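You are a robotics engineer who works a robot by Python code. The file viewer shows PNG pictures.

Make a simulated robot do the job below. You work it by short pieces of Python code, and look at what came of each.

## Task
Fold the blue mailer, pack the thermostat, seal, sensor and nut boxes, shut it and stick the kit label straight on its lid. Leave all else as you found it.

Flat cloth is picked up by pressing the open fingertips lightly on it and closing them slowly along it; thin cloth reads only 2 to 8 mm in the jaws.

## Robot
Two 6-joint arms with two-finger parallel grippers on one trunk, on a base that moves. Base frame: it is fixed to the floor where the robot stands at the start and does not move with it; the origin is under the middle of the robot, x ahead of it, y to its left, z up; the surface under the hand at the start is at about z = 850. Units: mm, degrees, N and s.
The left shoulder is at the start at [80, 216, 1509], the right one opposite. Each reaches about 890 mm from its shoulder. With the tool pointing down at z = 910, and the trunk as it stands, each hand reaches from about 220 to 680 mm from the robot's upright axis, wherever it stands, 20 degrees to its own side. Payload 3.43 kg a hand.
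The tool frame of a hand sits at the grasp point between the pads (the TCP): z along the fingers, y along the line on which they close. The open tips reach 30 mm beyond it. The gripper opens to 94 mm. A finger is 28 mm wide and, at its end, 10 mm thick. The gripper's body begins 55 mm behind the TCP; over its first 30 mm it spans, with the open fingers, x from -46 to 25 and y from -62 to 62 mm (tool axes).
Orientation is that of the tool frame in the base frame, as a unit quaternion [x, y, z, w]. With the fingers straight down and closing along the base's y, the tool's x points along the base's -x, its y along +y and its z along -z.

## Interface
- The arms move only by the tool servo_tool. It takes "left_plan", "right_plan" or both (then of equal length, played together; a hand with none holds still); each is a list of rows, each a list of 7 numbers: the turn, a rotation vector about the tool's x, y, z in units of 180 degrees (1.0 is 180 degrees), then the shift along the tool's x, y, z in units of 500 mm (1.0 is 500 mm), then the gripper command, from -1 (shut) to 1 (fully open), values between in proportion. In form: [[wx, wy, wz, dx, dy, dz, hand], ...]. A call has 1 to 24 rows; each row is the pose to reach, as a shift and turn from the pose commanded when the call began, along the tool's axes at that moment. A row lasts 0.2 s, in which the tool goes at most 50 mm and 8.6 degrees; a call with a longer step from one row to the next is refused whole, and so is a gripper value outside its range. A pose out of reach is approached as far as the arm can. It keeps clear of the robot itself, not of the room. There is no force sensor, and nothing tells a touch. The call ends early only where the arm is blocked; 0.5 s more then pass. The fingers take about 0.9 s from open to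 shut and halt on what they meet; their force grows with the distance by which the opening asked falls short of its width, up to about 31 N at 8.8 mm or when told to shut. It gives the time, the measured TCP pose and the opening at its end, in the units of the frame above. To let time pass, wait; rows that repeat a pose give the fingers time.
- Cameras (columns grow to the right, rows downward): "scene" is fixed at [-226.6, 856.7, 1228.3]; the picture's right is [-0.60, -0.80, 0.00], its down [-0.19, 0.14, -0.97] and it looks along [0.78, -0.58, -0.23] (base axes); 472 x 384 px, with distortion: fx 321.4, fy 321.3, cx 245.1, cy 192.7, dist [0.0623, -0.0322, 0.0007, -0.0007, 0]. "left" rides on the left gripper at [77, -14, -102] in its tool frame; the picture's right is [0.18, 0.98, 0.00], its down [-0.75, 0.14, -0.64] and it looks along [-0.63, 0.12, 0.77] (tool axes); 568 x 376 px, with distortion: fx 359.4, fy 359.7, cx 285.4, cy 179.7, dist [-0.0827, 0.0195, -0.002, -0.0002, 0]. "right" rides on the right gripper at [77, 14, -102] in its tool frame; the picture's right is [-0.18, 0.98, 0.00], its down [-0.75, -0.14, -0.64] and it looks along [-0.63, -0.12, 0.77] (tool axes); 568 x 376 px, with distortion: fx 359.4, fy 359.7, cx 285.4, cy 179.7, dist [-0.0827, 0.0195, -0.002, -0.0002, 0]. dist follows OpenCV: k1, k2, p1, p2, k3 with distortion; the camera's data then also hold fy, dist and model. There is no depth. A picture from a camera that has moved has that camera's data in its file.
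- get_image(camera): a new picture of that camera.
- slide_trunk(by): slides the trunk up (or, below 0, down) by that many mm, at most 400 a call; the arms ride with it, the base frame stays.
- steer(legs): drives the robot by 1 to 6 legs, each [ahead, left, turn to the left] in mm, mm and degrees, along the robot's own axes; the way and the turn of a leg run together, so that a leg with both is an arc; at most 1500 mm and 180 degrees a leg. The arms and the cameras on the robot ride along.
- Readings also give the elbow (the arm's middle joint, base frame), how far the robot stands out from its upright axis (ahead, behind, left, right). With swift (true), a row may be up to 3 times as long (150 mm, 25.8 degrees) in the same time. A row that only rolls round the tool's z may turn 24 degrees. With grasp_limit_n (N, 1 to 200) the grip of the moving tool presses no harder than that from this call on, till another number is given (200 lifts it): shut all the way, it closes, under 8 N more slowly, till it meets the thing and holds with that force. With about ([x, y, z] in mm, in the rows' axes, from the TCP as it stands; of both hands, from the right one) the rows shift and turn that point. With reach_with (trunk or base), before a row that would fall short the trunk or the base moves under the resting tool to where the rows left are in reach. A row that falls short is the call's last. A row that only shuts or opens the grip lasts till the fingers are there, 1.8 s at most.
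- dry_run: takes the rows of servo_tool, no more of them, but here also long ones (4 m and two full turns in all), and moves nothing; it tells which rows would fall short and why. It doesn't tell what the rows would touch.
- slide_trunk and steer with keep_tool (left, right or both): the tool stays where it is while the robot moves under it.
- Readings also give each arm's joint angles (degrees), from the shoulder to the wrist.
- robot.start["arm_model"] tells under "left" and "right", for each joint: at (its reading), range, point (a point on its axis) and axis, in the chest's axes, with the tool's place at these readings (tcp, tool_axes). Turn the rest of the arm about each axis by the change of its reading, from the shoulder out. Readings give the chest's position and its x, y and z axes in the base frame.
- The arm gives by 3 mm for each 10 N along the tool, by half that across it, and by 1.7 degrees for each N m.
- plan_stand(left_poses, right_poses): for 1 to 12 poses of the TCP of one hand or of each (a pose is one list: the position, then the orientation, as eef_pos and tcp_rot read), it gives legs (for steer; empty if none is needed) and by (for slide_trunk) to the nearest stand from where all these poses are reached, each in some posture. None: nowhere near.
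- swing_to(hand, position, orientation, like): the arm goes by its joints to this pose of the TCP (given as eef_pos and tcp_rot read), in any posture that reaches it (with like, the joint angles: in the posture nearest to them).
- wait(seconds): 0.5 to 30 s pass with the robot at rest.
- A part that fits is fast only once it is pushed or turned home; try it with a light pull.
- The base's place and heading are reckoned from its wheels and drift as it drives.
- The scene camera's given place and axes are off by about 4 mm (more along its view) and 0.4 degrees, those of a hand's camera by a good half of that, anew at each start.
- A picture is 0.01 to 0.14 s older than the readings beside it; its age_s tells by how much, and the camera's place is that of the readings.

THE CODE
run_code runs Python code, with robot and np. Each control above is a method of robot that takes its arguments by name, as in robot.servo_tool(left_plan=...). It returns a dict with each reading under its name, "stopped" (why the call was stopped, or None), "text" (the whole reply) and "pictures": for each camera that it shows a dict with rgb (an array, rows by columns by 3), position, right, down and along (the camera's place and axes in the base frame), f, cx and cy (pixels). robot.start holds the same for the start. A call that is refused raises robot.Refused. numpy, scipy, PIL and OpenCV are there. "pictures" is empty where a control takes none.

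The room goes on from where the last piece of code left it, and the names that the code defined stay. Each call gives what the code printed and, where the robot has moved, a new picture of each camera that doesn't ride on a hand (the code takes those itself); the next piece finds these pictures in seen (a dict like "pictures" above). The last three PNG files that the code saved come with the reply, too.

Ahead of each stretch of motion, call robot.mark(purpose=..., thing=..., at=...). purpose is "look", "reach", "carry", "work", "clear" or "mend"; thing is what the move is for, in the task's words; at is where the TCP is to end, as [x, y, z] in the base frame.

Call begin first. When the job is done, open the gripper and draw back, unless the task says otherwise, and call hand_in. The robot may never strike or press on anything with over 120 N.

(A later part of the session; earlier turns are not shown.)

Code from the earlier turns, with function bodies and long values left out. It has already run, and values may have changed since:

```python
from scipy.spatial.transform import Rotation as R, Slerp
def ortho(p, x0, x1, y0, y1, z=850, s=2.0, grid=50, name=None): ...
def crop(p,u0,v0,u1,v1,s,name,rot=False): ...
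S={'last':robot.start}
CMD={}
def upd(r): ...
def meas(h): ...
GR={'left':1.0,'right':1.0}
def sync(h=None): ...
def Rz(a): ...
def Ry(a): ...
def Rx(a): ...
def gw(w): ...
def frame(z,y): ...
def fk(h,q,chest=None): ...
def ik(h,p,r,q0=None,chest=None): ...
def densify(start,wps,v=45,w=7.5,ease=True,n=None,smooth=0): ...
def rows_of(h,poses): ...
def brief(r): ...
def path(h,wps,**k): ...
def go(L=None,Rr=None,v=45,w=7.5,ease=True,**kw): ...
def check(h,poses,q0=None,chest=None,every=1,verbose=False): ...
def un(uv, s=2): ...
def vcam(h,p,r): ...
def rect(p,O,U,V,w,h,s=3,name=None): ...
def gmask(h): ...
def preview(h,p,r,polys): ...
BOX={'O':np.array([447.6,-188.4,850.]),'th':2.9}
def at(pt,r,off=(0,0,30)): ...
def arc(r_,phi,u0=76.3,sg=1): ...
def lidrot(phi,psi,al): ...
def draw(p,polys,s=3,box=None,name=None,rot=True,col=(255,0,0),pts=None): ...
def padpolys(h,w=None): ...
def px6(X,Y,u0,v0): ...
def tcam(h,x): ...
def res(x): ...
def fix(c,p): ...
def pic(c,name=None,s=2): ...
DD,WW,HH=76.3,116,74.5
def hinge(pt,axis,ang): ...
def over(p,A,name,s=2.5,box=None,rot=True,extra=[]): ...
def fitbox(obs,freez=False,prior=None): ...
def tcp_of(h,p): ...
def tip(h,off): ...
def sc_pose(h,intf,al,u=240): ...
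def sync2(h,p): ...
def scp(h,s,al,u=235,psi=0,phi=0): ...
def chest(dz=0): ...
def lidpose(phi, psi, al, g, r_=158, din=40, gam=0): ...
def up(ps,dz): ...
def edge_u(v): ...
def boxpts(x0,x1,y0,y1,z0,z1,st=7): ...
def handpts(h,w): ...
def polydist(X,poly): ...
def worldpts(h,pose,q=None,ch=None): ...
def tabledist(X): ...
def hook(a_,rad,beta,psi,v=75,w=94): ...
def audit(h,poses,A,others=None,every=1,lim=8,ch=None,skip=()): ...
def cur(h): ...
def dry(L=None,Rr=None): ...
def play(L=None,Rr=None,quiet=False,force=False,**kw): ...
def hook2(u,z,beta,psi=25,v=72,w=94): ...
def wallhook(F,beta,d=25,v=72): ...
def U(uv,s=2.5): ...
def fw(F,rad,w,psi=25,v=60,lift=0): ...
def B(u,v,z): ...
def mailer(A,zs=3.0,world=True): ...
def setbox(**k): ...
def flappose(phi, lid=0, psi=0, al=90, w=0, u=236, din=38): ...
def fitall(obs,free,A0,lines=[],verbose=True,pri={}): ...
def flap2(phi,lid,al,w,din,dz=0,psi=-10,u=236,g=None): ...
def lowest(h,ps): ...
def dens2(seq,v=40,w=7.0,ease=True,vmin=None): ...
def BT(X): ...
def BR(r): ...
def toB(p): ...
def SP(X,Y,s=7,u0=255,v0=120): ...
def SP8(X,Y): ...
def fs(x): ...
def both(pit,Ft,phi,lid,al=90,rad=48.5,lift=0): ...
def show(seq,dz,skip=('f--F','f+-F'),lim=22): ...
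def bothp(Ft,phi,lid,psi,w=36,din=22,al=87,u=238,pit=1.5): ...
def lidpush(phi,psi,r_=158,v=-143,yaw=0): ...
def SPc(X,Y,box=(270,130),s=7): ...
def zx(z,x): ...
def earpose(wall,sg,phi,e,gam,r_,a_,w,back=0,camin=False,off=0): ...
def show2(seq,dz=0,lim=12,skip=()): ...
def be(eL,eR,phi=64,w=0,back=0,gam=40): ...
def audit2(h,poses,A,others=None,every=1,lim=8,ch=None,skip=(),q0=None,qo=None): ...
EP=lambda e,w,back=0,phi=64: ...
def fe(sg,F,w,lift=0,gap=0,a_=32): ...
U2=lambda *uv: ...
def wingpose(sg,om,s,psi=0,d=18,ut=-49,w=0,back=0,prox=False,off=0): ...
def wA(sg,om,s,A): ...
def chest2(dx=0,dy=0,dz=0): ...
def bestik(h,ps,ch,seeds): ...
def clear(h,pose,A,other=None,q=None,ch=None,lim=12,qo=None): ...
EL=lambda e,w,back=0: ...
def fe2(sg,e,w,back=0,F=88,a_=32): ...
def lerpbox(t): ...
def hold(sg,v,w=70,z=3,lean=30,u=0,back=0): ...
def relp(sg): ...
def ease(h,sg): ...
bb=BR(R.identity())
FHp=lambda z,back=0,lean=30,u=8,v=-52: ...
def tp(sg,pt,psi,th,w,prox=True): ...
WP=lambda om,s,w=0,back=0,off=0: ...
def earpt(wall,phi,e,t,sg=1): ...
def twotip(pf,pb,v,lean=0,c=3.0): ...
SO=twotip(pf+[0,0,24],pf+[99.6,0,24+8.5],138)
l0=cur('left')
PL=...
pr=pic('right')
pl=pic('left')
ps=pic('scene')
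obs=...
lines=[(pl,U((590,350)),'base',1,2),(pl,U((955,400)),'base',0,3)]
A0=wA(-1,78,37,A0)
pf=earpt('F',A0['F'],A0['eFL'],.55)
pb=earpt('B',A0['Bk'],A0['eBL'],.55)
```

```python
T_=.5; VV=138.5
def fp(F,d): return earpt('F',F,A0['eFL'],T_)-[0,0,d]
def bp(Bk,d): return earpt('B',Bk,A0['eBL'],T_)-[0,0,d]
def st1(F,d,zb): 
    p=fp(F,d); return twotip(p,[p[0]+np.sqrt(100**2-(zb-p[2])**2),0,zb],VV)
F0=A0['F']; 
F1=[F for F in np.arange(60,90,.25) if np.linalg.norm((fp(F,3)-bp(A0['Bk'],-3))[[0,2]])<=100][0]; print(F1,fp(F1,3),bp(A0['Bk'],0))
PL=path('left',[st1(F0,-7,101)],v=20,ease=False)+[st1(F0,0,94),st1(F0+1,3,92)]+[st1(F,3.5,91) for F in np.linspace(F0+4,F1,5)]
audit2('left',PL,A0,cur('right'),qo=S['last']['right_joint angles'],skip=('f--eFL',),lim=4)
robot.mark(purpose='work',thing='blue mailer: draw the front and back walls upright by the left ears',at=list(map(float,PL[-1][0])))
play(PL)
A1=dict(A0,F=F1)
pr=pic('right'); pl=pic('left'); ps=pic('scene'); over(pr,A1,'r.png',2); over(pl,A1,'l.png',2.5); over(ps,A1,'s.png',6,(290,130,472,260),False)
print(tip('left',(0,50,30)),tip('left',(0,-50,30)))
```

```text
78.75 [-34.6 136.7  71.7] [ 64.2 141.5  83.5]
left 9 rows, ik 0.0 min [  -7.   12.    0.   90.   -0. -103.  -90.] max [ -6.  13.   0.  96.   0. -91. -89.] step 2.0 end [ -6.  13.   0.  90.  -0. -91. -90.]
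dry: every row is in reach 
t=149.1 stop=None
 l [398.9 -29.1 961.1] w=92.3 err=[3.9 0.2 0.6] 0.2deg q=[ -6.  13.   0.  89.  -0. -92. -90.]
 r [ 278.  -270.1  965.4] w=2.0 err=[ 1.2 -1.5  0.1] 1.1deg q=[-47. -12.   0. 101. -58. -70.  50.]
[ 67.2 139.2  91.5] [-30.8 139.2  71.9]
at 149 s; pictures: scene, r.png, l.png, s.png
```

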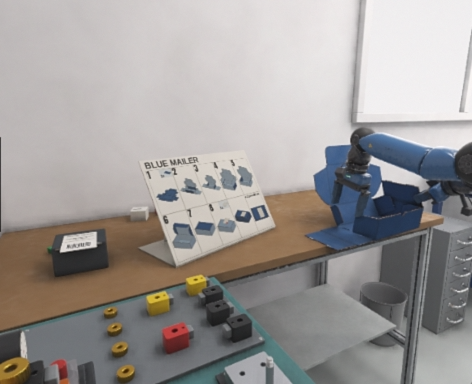

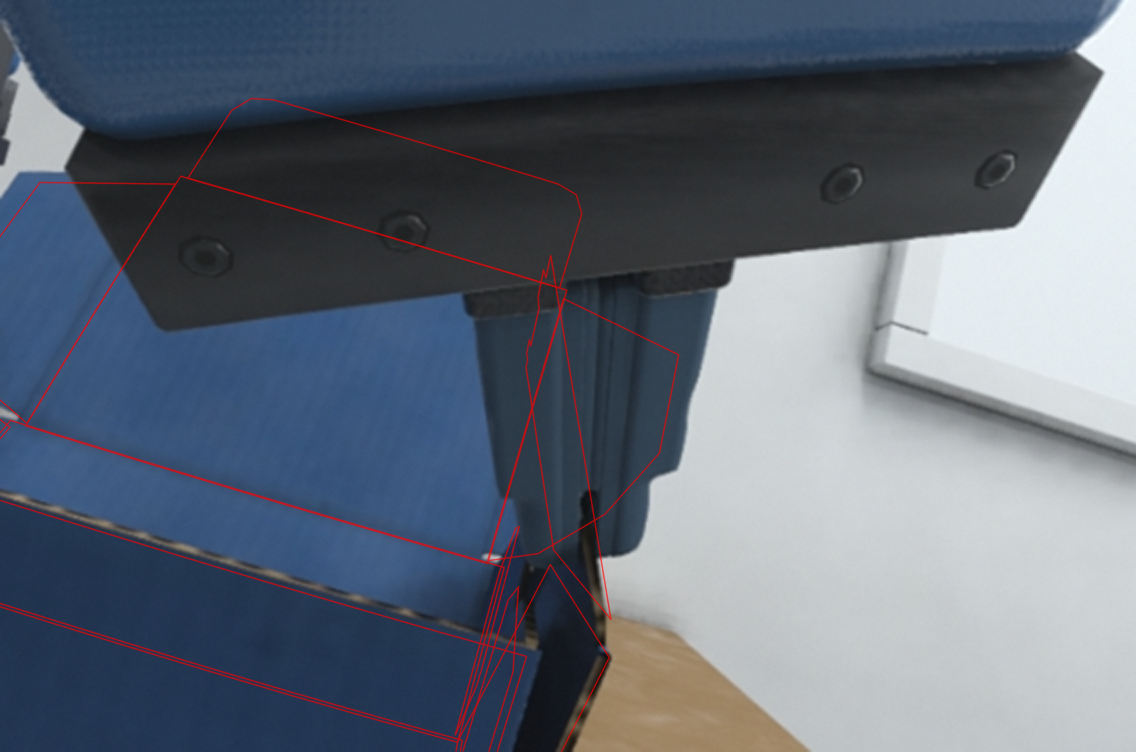

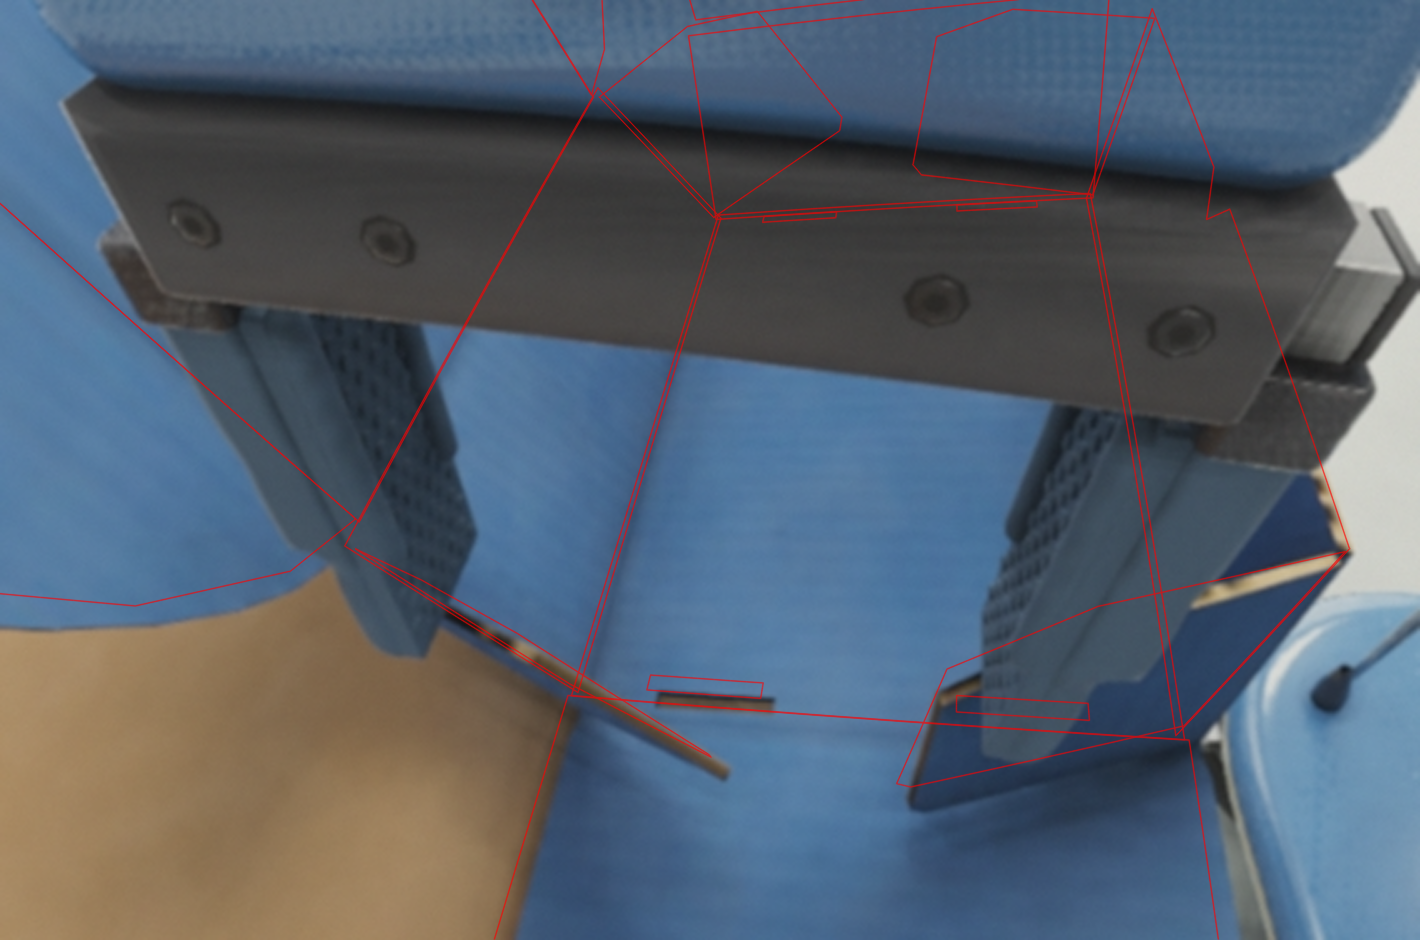

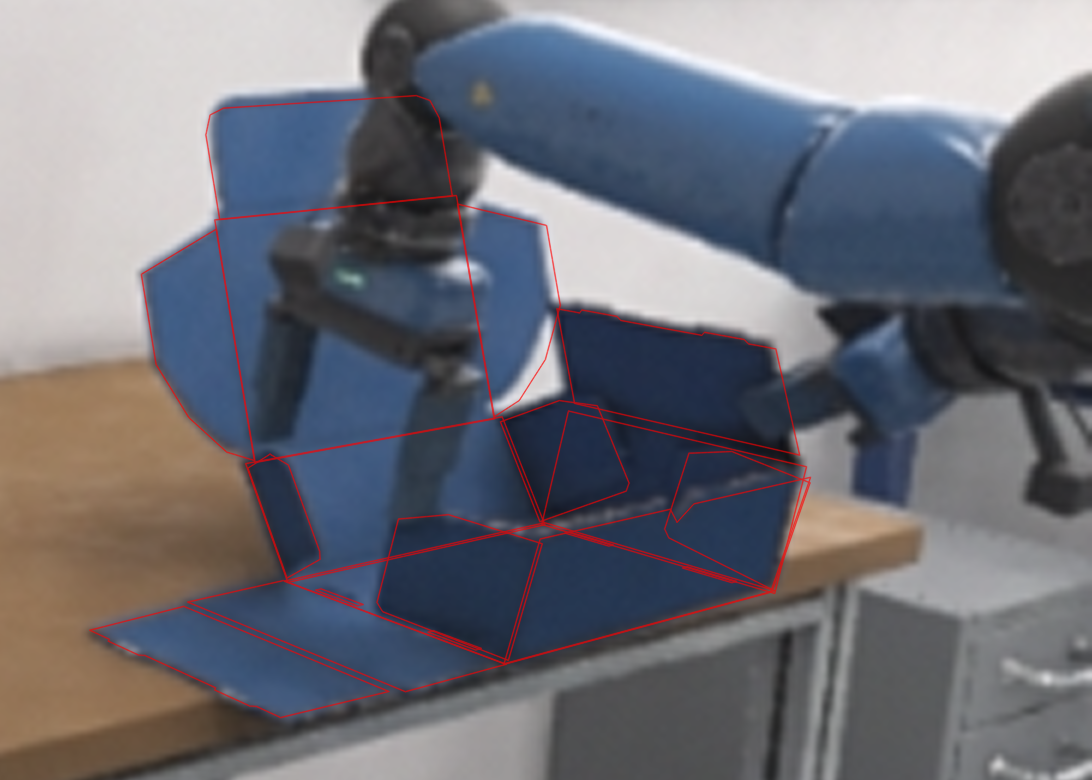

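```python
obs=[(pl,U((657,697)),'',(55.5,110.5,3)),(pl,U((774,704)),'',(24.5,110.5,3)),(pl,U((1203,757)),'oL',0),(pl,U((1342,548)),'F',2),(pl,U((576,714)),'oL',1),
(pl,U((729,770)),'eBL',2),(pl,U((520,642)),'eBL',3),(pl,U((910,803)),'eFL',2),(pl,U((938,692)),'eFL',3),(pr,U2(490,557),'Lid',0),(pr,U2(12,412),'Lid',1),(pr,U2(540,652),'F',6)]
A1=fitall(obs,['x','y','th','F','Bk','eFL','eBL','pit'],dict(A0,F=79),pri={'pit':.3})
over(pl,A1,'l.png',2)
cam=tcp_of('left',pl); tf=toB(cam[0]+cam[1].apply([0,-49.2,30])); tb=toB(cam[0]+cam[1].apply([0,49.2,30]))
print('tips by picture',tf,tb); 
for t in (0,.5,1): print(t,earpt('F',A1['F'],A1['eFL'],t),earpt('B',A1['Bk'],A1['eBL'],t))
```

```text
{'x': 370.3, 'y': -163.4, 'th': -5.1, 'F': 83.3, 'Bk': 57.4, 'eFL': 68.1, 'eBL': 63.1, 'pit': 0.5} res [ 0.1  1.2  0.5  1.2 -1.2  5.2  0.4 -0.2  0.5  2.6  2.4  1.8 -2.  -1.8  0.1  0.1 -1.5  0.4  6.6 -0.4  0.3 -3.9  9.2  5.3]
tips by picture [-25.9 140.4  72.2] [ 70.7 138.1  90.3]
0 [-17.1 141.2  66.5] [ 53.6 146.8  84.5]
0.5 [-28.8 136.7  71.2] [ 65.9 141.4  83.8]
1 [-40.6 132.2  75.8] [ 78.1 136.   83. ]
at 149 s; pictures: l.png
```

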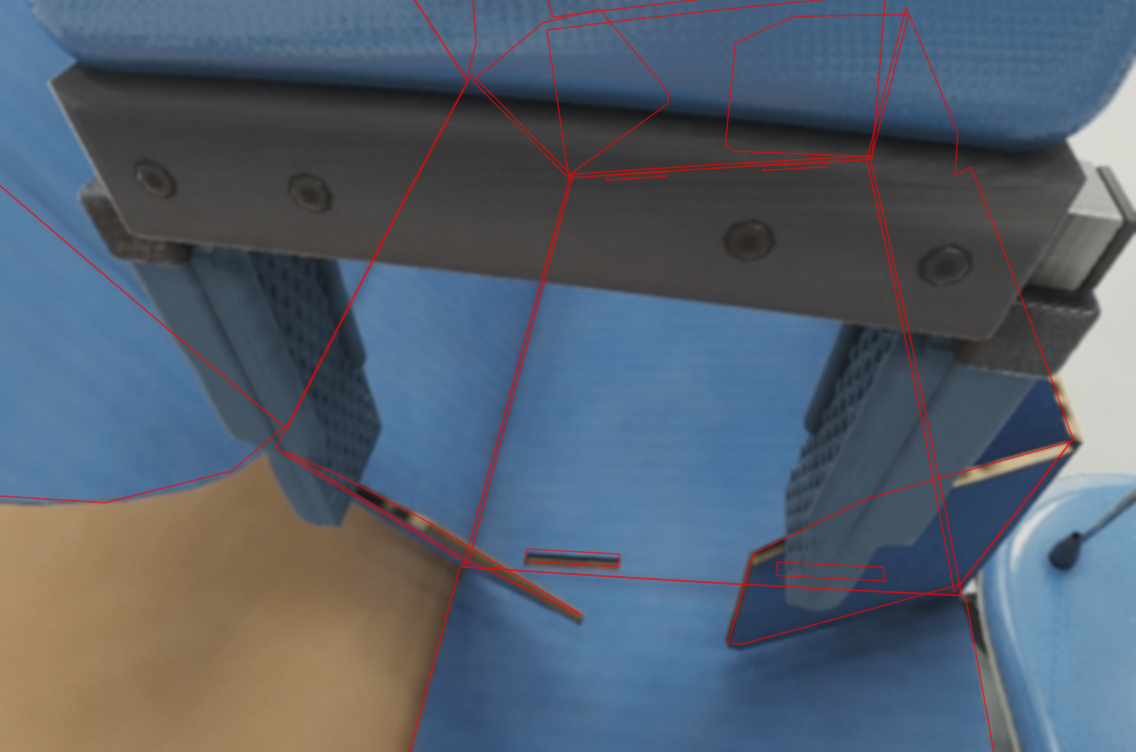

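```python
setbox(pit=0); A0=dict(A1); sync2('left',pl)
print(tip('left',(0,-49.2,30)),tip('left',(0,49.2,30)))
tf=toB(CMD['left'][0]+CMD['left'][1].apply([0,-49.2,30])); tb=toB(CMD['left'][0]+CMD['left'][1].apply([0,49.2,30])); print(tf,tb)
VV=139.5
def fpp(F): return tf+earpt('F',F,A0['eFL'],.42)-earpt('F',A0['F'],A0['eFL'],.42)
def bpp(Bk,d): return earpt('B',Bk,A0['eBL'],.66)-[0,0,d]
K_=[twotip(fpp(A0['F']),bpp(A0['Bk'],-1.5),VV),twotip(fpp(A0['F']),bpp(A0['Bk'],2.5),VV)]
ts=np.linspace(0,1,11)[1:]
K_+=[twotip(fpp(A0['F']+(90.5-A0['F'])*t)-[0,0,1*t],bpp(A0['Bk']+(90.5-A0['Bk'])*t,2.5-0.5*t),VV) for t in ts]
G=[k[2] for k in K_]; print(np.round((np.array(G)+1)*47,1))
G=[GR['left']]+G[2:]+[G[-1]]   # the fingers lag: lead them by a row
PL=[(k[0],k[1],g) for k,g in zip(K_,G)]
print(np.round((np.array(G)+1)*47,1)); print([np.round(toB(p[0])) for p in PL])
play(PL)
A1=dict(A0,F=90,Bk=90,Lid=4)
pr=pic('right'); pl=pic('left'); ps=pic('scene'); over(pr,A1,'r.png',2); over(pl,A1,'l.png',2.5); over(ps,A1,'s.png',6,(290,130,472,260),False)
print(tip('left',(0,22,30)),tip('left',(0,-22,30)))
```

```text
reading vs picture [ 0.2 -3.  -0.4] [-0.1 -0.2  0.1]
[-25.9 137.3  72.1] [ 70.6 135.2  91.3]
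[-26.2 138.8  72.3] [ 70.3 136.7  91.4]
[90.8 90.4 84.9 79.4 73.9 68.5 63.1 57.8 52.7 47.6 42.8 38.1]
[94.  84.9 79.4 73.9 68.5 63.1 57.8 52.7 47.6 42.8 38.1 38.1]
[array([ 18., 140., 108.]), array([ 19., 140., 107.]), array([ 17., 139., 106.]), array([ 15., 140., 105.]), array([ 13., 140., 104.]), array([ 11., 140., 103.]), array([  9., 140., 102.]), array([  8., 140., 101.]), array([  6., 140., 100.]), array([  5., 140.,  98.]), array([  4., 140.,  96.]), array([  4., 140.,  95.])]
dry: every row is in reach 
t=151.8 stop=None
 l [388.7 -27.2 949.7] w=38.1 err=[ 1.9 -2.4  5. ] 1.6deg q=[ -6.  17.   0.  82.   0. -98. -89.]
 r [ 277.2 -269.3  964.3] w=2.0 err=[ 0.4 -0.7 -1. ] 0.7deg q=[-46. -12.   0. 101. -58. -70.  50.]
[ 29.  137.2  70.3] [-15.  137.2  69.1]
at 152 s; pictures: scene, r.png, l.png, s.png
```

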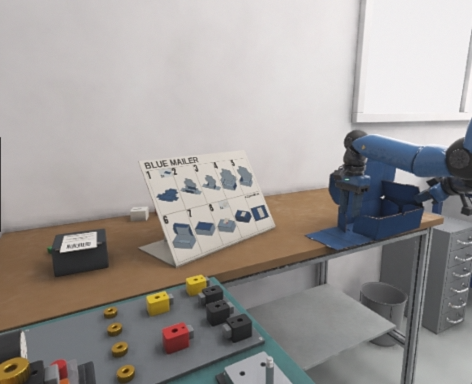

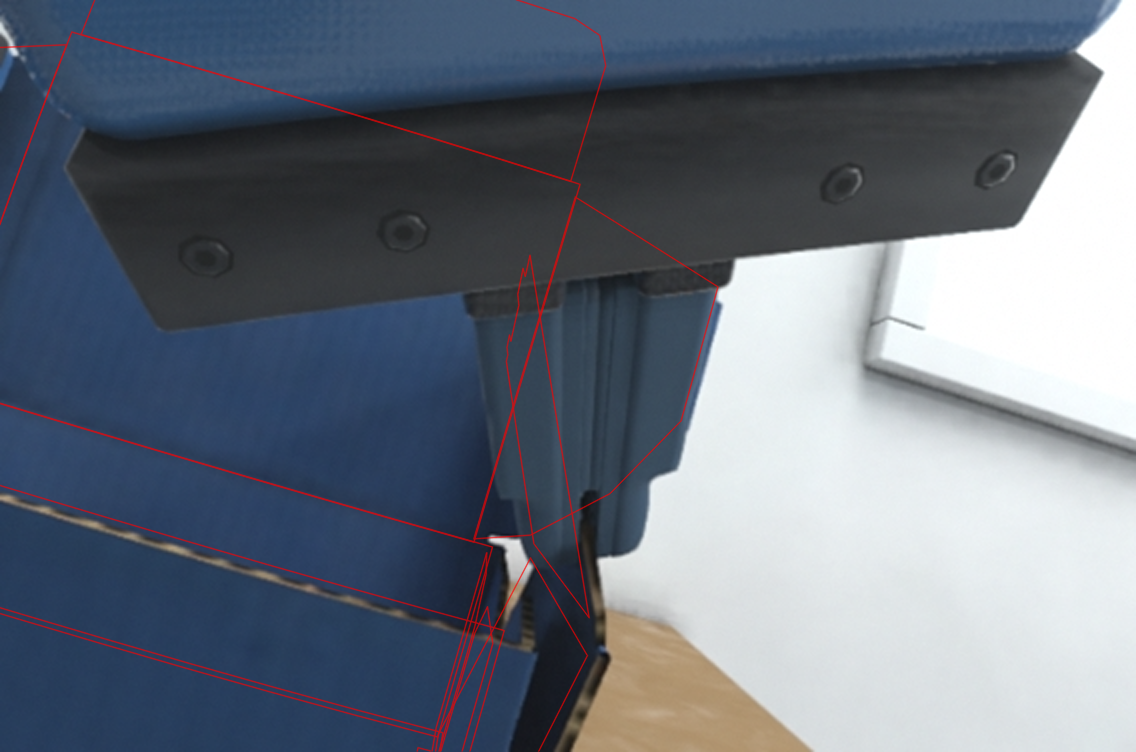

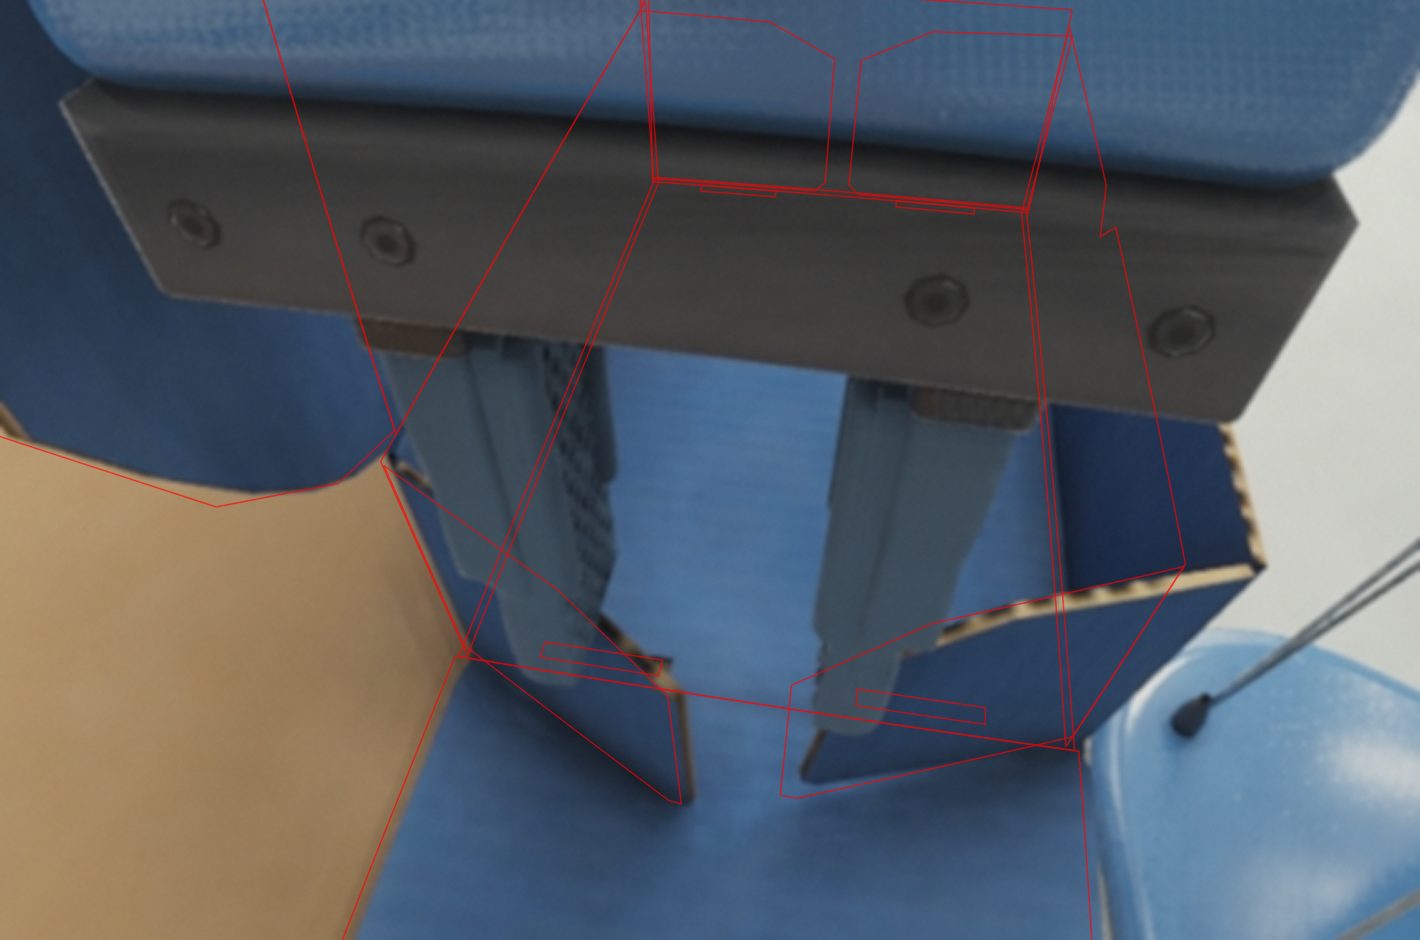

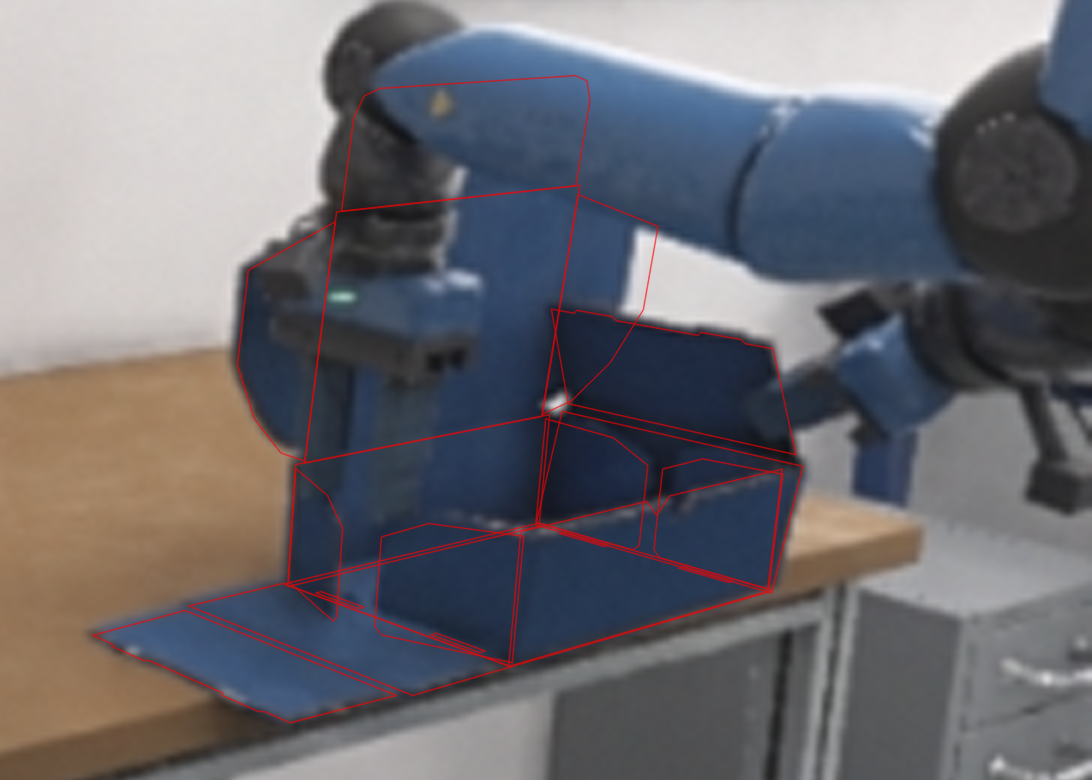

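```python
crop(pl,190,50,330,140,9,'z.png',True)
obs=[(pl,U((1083,757)),'oL',0),(pl,U((1254,563)),'F',2),(pl,U((458,668)),'oL',1),(pl,U((392,458)),'Bk',2),
(pl,U((692,800)),'eBL',2),(pl,U((680,690)),'eBL',3),(pl,U((803,772)),'eFL',2),(pl,U((945,634)),'eFL',4),(pr,U2(488,538),'Lid',0),(pr,U2(537,652),'F',6),(pr,U2(503,545),'Bk',3)]
A1=fitall(obs,['x','y','th','F','Bk','eFL','eBL'],dict(A1,F=82),lines=[(pl,U((345,935)),'oL',1,2),(pl,U((1100,930)),'oL',0,3)])
over(pl,A1,'l.png',2.5); over(pr,A1,'r.png',2)
cam=tcp_of('left',pl); w_=S['last']['left_gripper_width']
for c in (0,3,6,9): print(c,toB(cam[0]+cam[1].apply([0,-w_/2-c,30])),toB(cam[0]+cam[1].apply([0,w_/2+c,30])))
for t in (0,.5,1): print(t,earpt('F',A1['F'],A1['eFL'],t),earpt('B',A1['Bk'],A1['eBL'],t))
```

```text
{'x': 368.9, 'y': -165.0, 'th': -5.0, 'F': 82.4, 'Bk': 90.3, 'eFL': 67.6, 'eBL': 63.0} res [ -0.7   5.3   2.6  -0.3  -1.9   6.8  -0.4   0.7   1.    0.7   0.1   0.1   2.1  -1.5 -24.   10.5   5.3  -2.5  10.2   1.4   3.5  -1.5   2.3  -0.3]
0 [-11.8 140.7  70.2] [ 26.3 140.5  71.2]
3 [-14.8 140.7  70.1] [ 29.3 140.5  71.2]
6 [-17.8 140.7  70. ] [ 32.3 140.5  71.3]
9 [-20.8 140.7  69.9] [ 35.3 140.5  71.4]
0 [-18.3 141.7  67.4] [ 12.3 147.   58.9]
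0.5 [-30.1 137.1  71.9] [ 23.  141.5  64.9]
1 [-41.9 132.6  76.4] [ 33.6 136.1  71. ]
at 152 s; pictures: z.png, l.png, r.png
```

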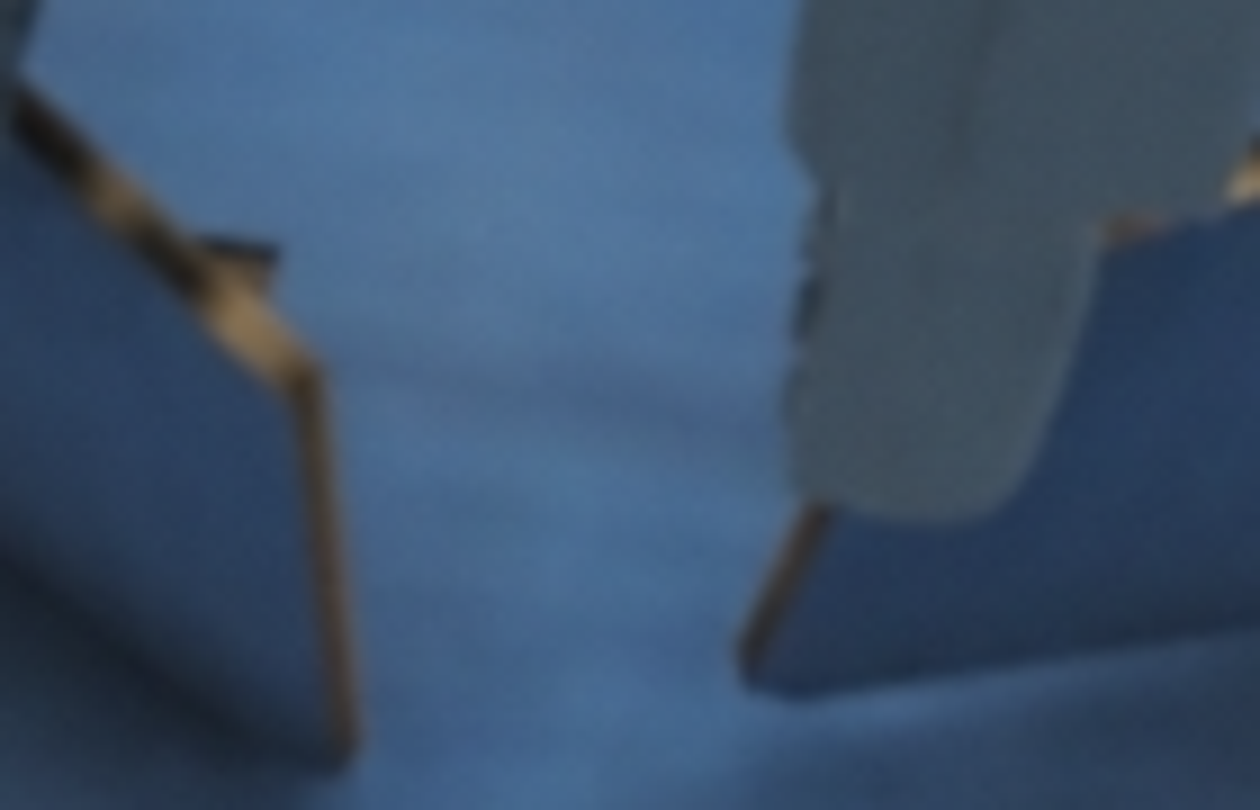

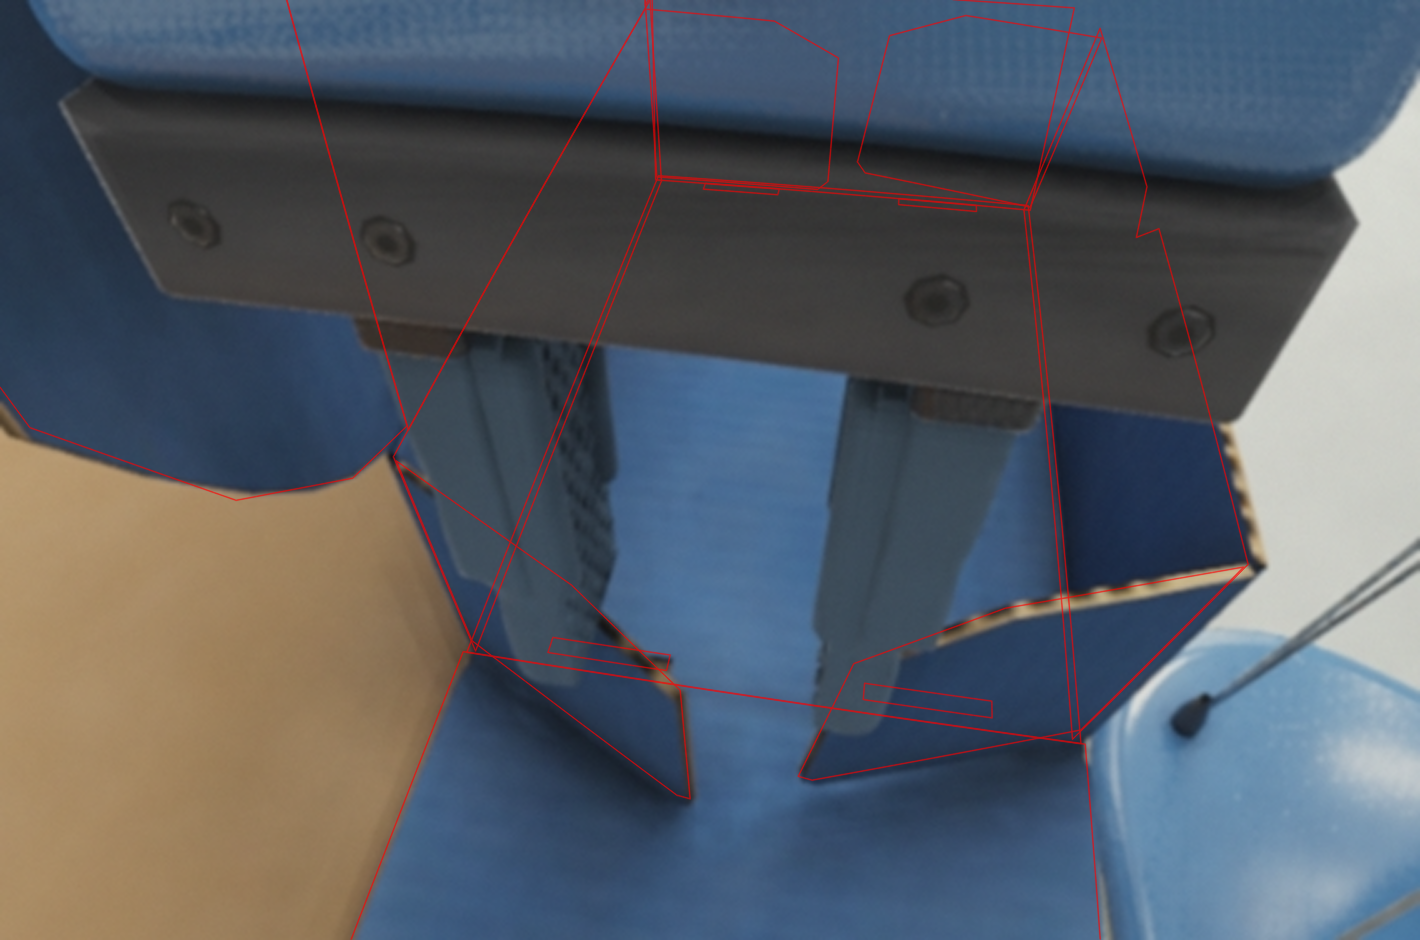

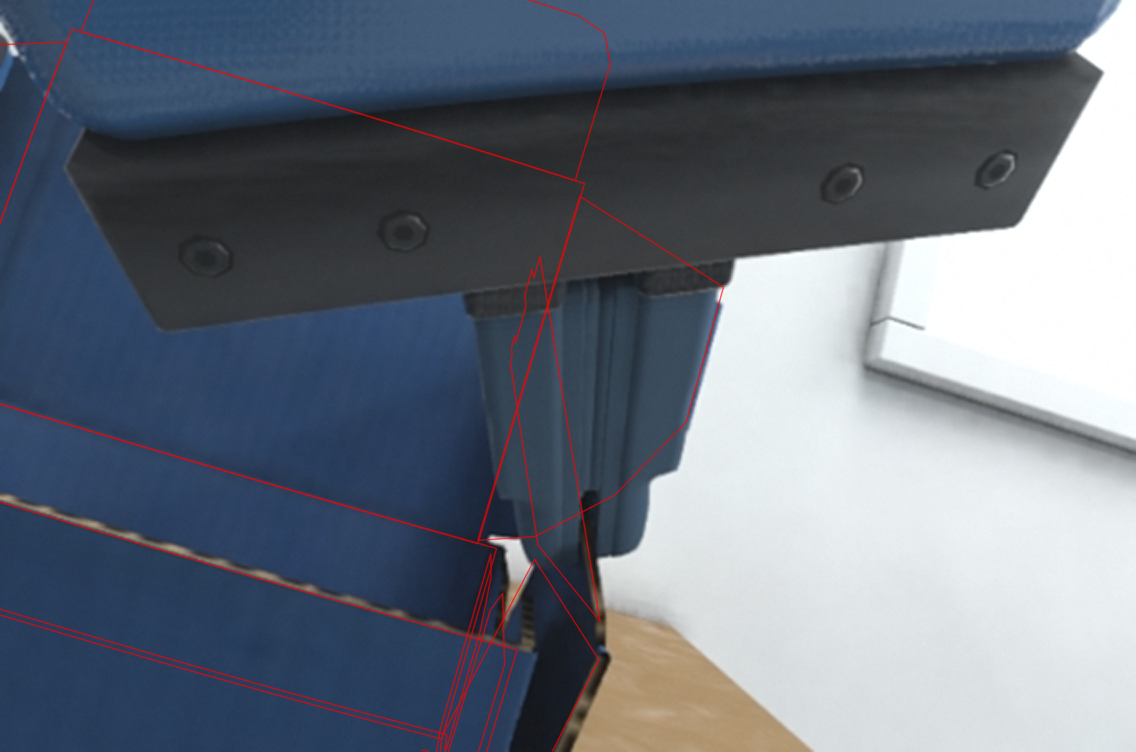

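```python
A0=dict(A1); p_,r_,g_=cur('left')
cf=toB(p_+r_.apply([0,-29,30])); cb=toB(p_+r_.apply([0,29,30])); print('commanded corners',cf,cb)
act_f=np.array([-21.8,139,69.9]); act_b=np.array([36.3,139,71.4])
tf_=np.array([-21.8+5.5-1,0,59.5]); tb_=np.array([cb[0]+.5,0,67.5])
PL=[]
for t in (.2,.5,.8,1.):
    k=twotip(cf+(tf_-cf)*t,cb+(tb_-cb)*t,(cf[1]+cb[1])/2,c=10); PL.append(k)
wf=PL[-1][2]; PL=[(k[0],k[1],wf) for k in PL]; print((wf+1)*47)
play(PL)
A1=dict(A0,F=90)
pr=pic('right'); pl=pic('left'); over(pr,A1,'r.png',2); over(pl,A1,'l.png',2.5)
w_=S['last']['left_gripper_width']; print(tip('left',(0,w_/2+10,30)),tip('left',(0,-w_/2-10,30)))
```

```text
commanded corners [-23.3 141.4  64.7] [ 34.7 141.2  64.7]
33.133481746190455
dry: every row is in reach 
t=152.9 stop=None
 l [386.9 -27.5 946.1] w=32.9 err=[ 1.4 -2.8  2.9] 1.1deg q=[ -6.  12.   0.  88.   0. -91. -88.]
 r [ 277.2 -269.3  964.3] w=2.0 err=[ 0.4 -0.7 -1. ] 0.6deg q=[-47. -12.   0. 101. -58. -70.  50.]
[ 37.2 138.5  71. ] [-14.9 138.6  62.1]
at 153 s; pictures: scene, r.png, l.png
```

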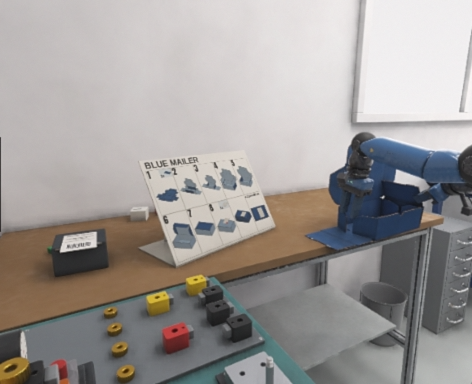

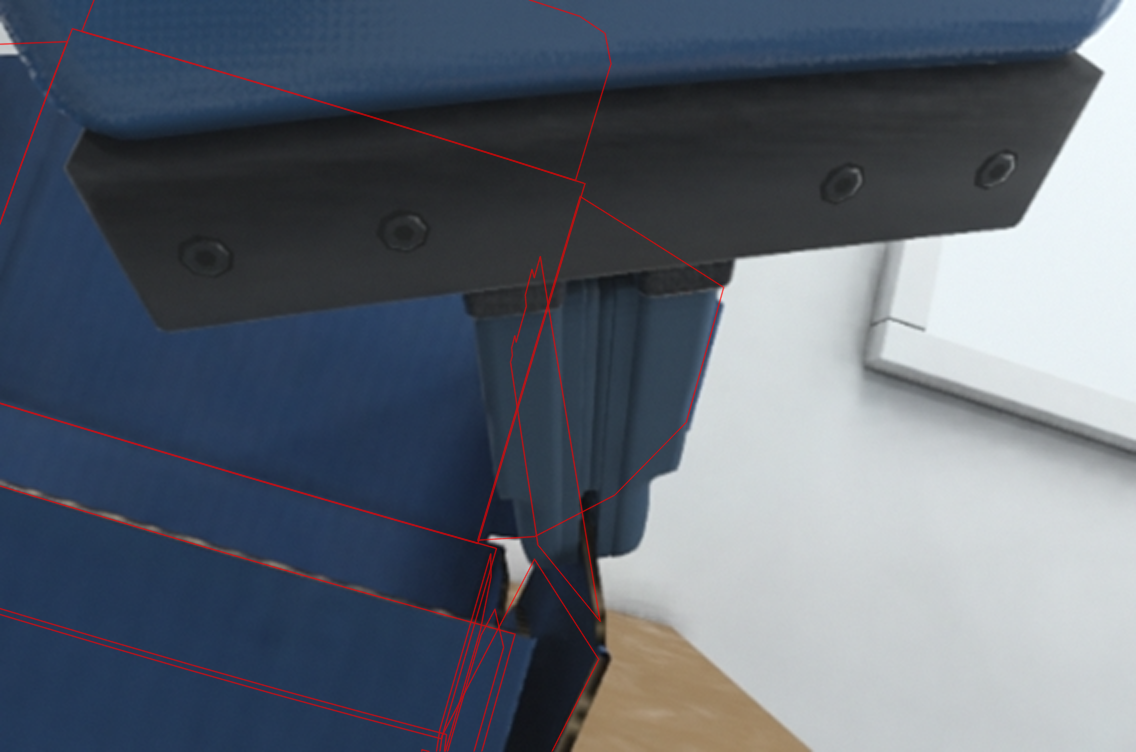

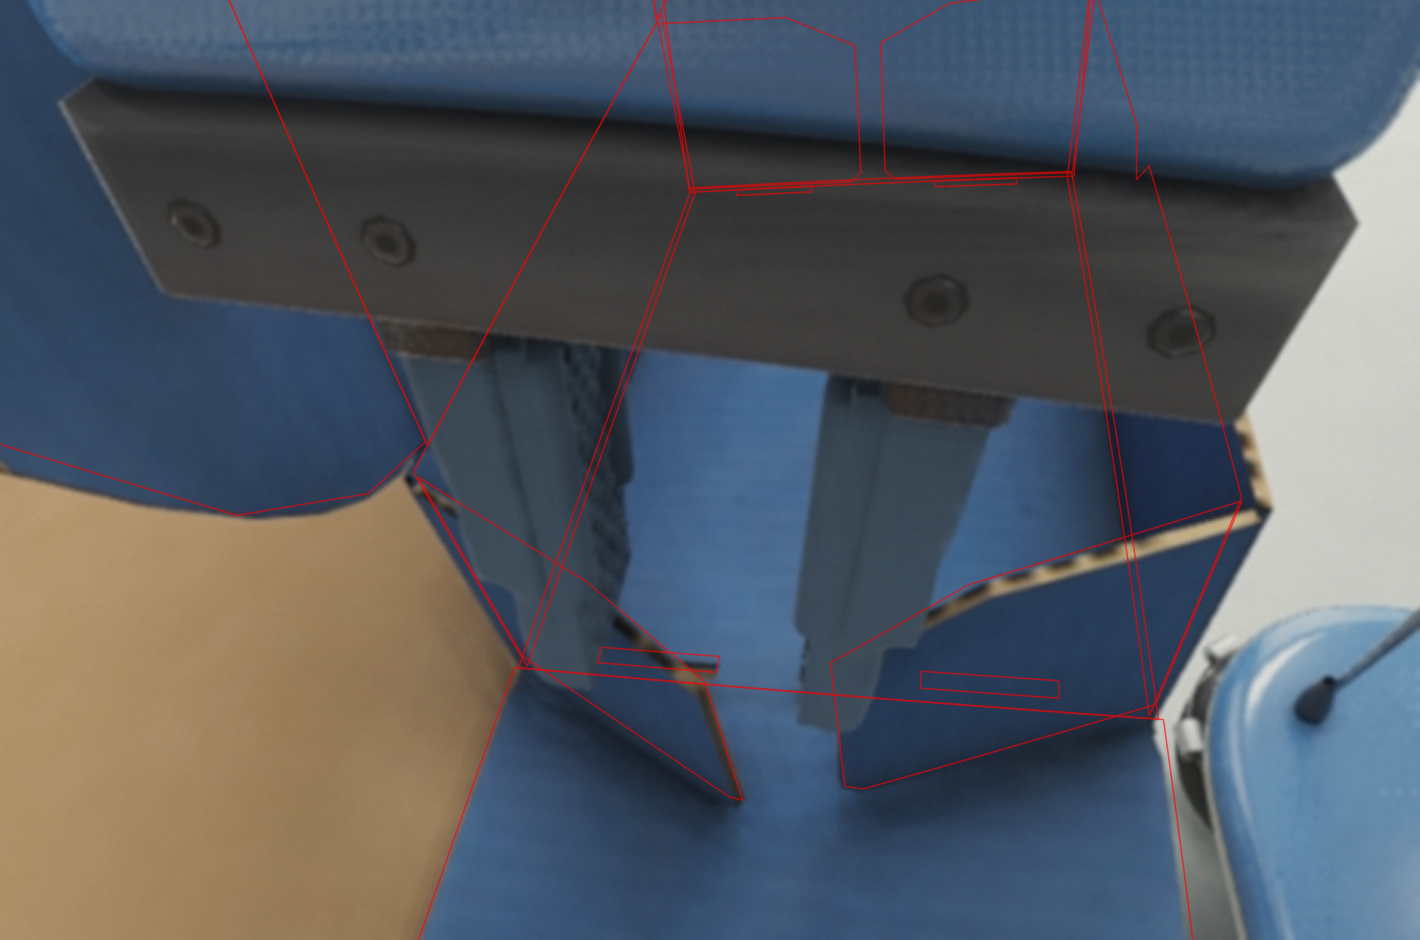

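```python
A0=dict(A0,F=90,Bk=90,Lid=4,FlR=10); setbox(O=BOX['O']+[-.8,-.6,0],th=-5.2)
def strad(sg,m,z,tau,w,u=-12,psi=85):
    """inner finger's pad corner at m mm inside the side crease, height z; tool tilted inward by tau"""
    t=np.radians(tau); c=np.array([m,z])-max(w,0)/2*np.array([np.cos(t),np.sin(t)])
    return tp(sg,(u,sg*(116-c[0]),c[1]),psi,90-tau,w)
def Qp(s,d):
    r=np.radians(s); s1=np.radians(min(90,s*.75)); return np.array([7*np.sin(s1)+d*np.sin(r)-1.5*np.cos(r),77+7*np.cos(s1)+d*np.cos(r)+1.5*np.sin(r)])
def roll(sg,s,d,tau,gap=1.0,u=-12):
    q=Qp(s,d); w=min(94,(q[0]+1.5+gap)/np.cos(np.radians(tau))); return strad(sg,q[0],q[1]+1,tau,w,u)
SOr=strad(-1,-104,104,35,94)
r0=cur('right'); zt=r0[1].apply([0,0,1]); bb=BR(R.identity())
sl=Slerp([0,1],R.concatenate([r0[1],SOr[1]]))
PRa=[(r0[0],r0[1],gw(22))]
PRa+=densify(PRa[0],[(r0[0]+bb.apply([-16,-6,8]),r0[1],gw(30)),(r0[0]+bb.apply([-36,-22,14]),sl(.08),gw(34)),(B(-118,-205,132),sl(.45),gw(60)),(B(-70,-268,116),sl(.8),gw(90)),SOr],v=38)
Arest=wA(-1,46,28,A0)
audit2('right',PRa,Arest,cur('left'),qo=S['last']['left_joint angles'],lim=10)
KA=[(-70,108,46,28),(-40,112,60,40),(-5,110,72,50),(22,104,84,55)]
KB=[(58,47,35),(70,47,34),(85,47,30),(100,47,24),(115,47,17),(130,47,10),(145,47,4),(160,47,0),(172,47,0)]
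seq=[strad(-1,m-8,z-5,35,94) for m,z,_,_ in KA]+[roll(-1,*k,gap=max(1,(85-k[0])*1.2)) for k in KB]
AA=[wA(-1,o,s,A0) for _,_,o,s in KA]+[dict(A0,oR=90,s1R=min(90,k[0]*.75),s2R=k[0]-min(90,k[0]*.75)) for k in KB]
audit2('right',seq,AA,cur('left'),qo=S['last']['left_joint angles'],lim=6,q0=ik('right',*SOr[:2],[10,0,0,80,35,-90,0])[0])
print([round((s[2]+1)*47) for s in seq]); dry(None,PRa)
```

```text
r 7 [-101. -227.  126.]  ['f+-iR 9']
   r 8 [ -88. -244.  122.]  ['f+-iR 2']
right 13 rows, ik 0.0 min [ -49.  -25.    0.   88.  -58. -100.  -10.] max [ 21.   8.   0. 125.  36. -66.  50.] step 13.0 end [  21.    8.    0.   88.   36. -100.   -9.]
   r 0 [ -15. -250.  101.]  ['f+-iR 1']
   r 2 [ -15. -185.  103.]  ['f+-iR 0']
   r 3 [ -15. -158.   97.]  ['f+-iR 0']
   r 4 [ -15. -128.  107.]  ['f+-iR 1']
   r 5 [ -15. -118.  101.]  ['f+-iR 1']
   r 6 [ -15. -106.   97.]  ['f+-iR 1', 'f--eBR 5', 'f--eFR 3', 'f--oR 2']
   r 7 [ -15. -103.   88.]  ['f+-iR 1', 'f--eBR 5', 'f--eFR 4', 'f--oR 2']
   r 8 [ -15. -101.   80.]  ['f+-iR 1', 'f--eBR 5', 'f--eFR 4', 'f--oR 2']
   r 9 [ -15. -100.   74.]  ['f+-iR 1', 'f--eBR 5', 'f--eFR 4', 'f--oR 2']
   r 10 [ -15. -102.   69.]  ['f+-iR 1', 'f--eBR 5', 'f--eFR 4', 'f--oR 2']
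   r 11 [ -15. -105.   64.]  ['f+-iR 1', 'f--eBR 5', 'f--eFR 4', 'f--oR 2']
   r 12 [ -15. -110.   62.]  ['f+-iR 1', 'f--eBR 5', 'f--eFR 4', 'f--oR 2']
right 13 rows, ik 0.0 min [-19.   6.   0.  84.  -2. -98.  -6.] max [ 17.  12.   0.  92.  36. -87.  24.] step 7.0 end [-19.  11.   0.  84.  -2. -90.  23.]
[94, 94, 94, 94, 94, 83, 64, 61, 55, 47, 38, 27, 18]
dry: every row is in reach
at 153 s; pictures: scene
```

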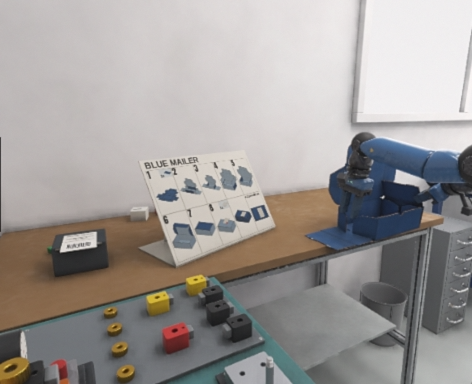

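```python
PRa=[(r0[0],r0[1],gw(22))]
PRa+=densify(PRa[0],[(r0[0]+bb.apply([-16,-6,8]),r0[1],gw(30)),(r0[0]+bb.apply([-36,-24,14]),sl(.08),gw(34)),(B(-120,-222,132),sl(.45),gw(56)),(B(-76,-280,114),sl(.8),gw(86)),SOr],v=40)
audit2('right',PRa,Arest,cur('left'),qo=S['last']['left_joint angles'],lim=10)
robot.mark(purpose='reach',thing='blue mailer: outside of the right inner wall, to roll it over',at=list(map(float,SOr[0])))
play(None,PRa)
pr=pic('right'); pl=pic('left'); ps=pic('scene'); over(pr,Arest,'r.png',2.5); over(pl,Arest,'l.png',1.5); over(ps,Arest,'s.png',6,(290,130,472,260),False)
```

```text
right 13 rows, ik 0.0 min [ -49.  -26.    0.   88.  -58. -100.  -12.] max [ 21.   8.   0. 126.  36. -64.  50.] step 14.0 end [  21.    8.    0.   88.   36. -100.   -9.]
dry: every row is in reach 
t=157.2 stop=None
 l [387.8 -26.9 945.4] w=32.9 err=[ 2.3 -2.2  2.2] 1.1deg q=[ -6.  12.   0.  88.  -0. -91. -88.]
 r [ 329.  -439.9  949.5] w=92.1 err=[ 0.5 -1.1 -2. ] 0.1deg q=[  21.    8.    0.   88.   35. -100.  -10.]
at 157 s; pictures: scene, r.png, l.png, s.png
```

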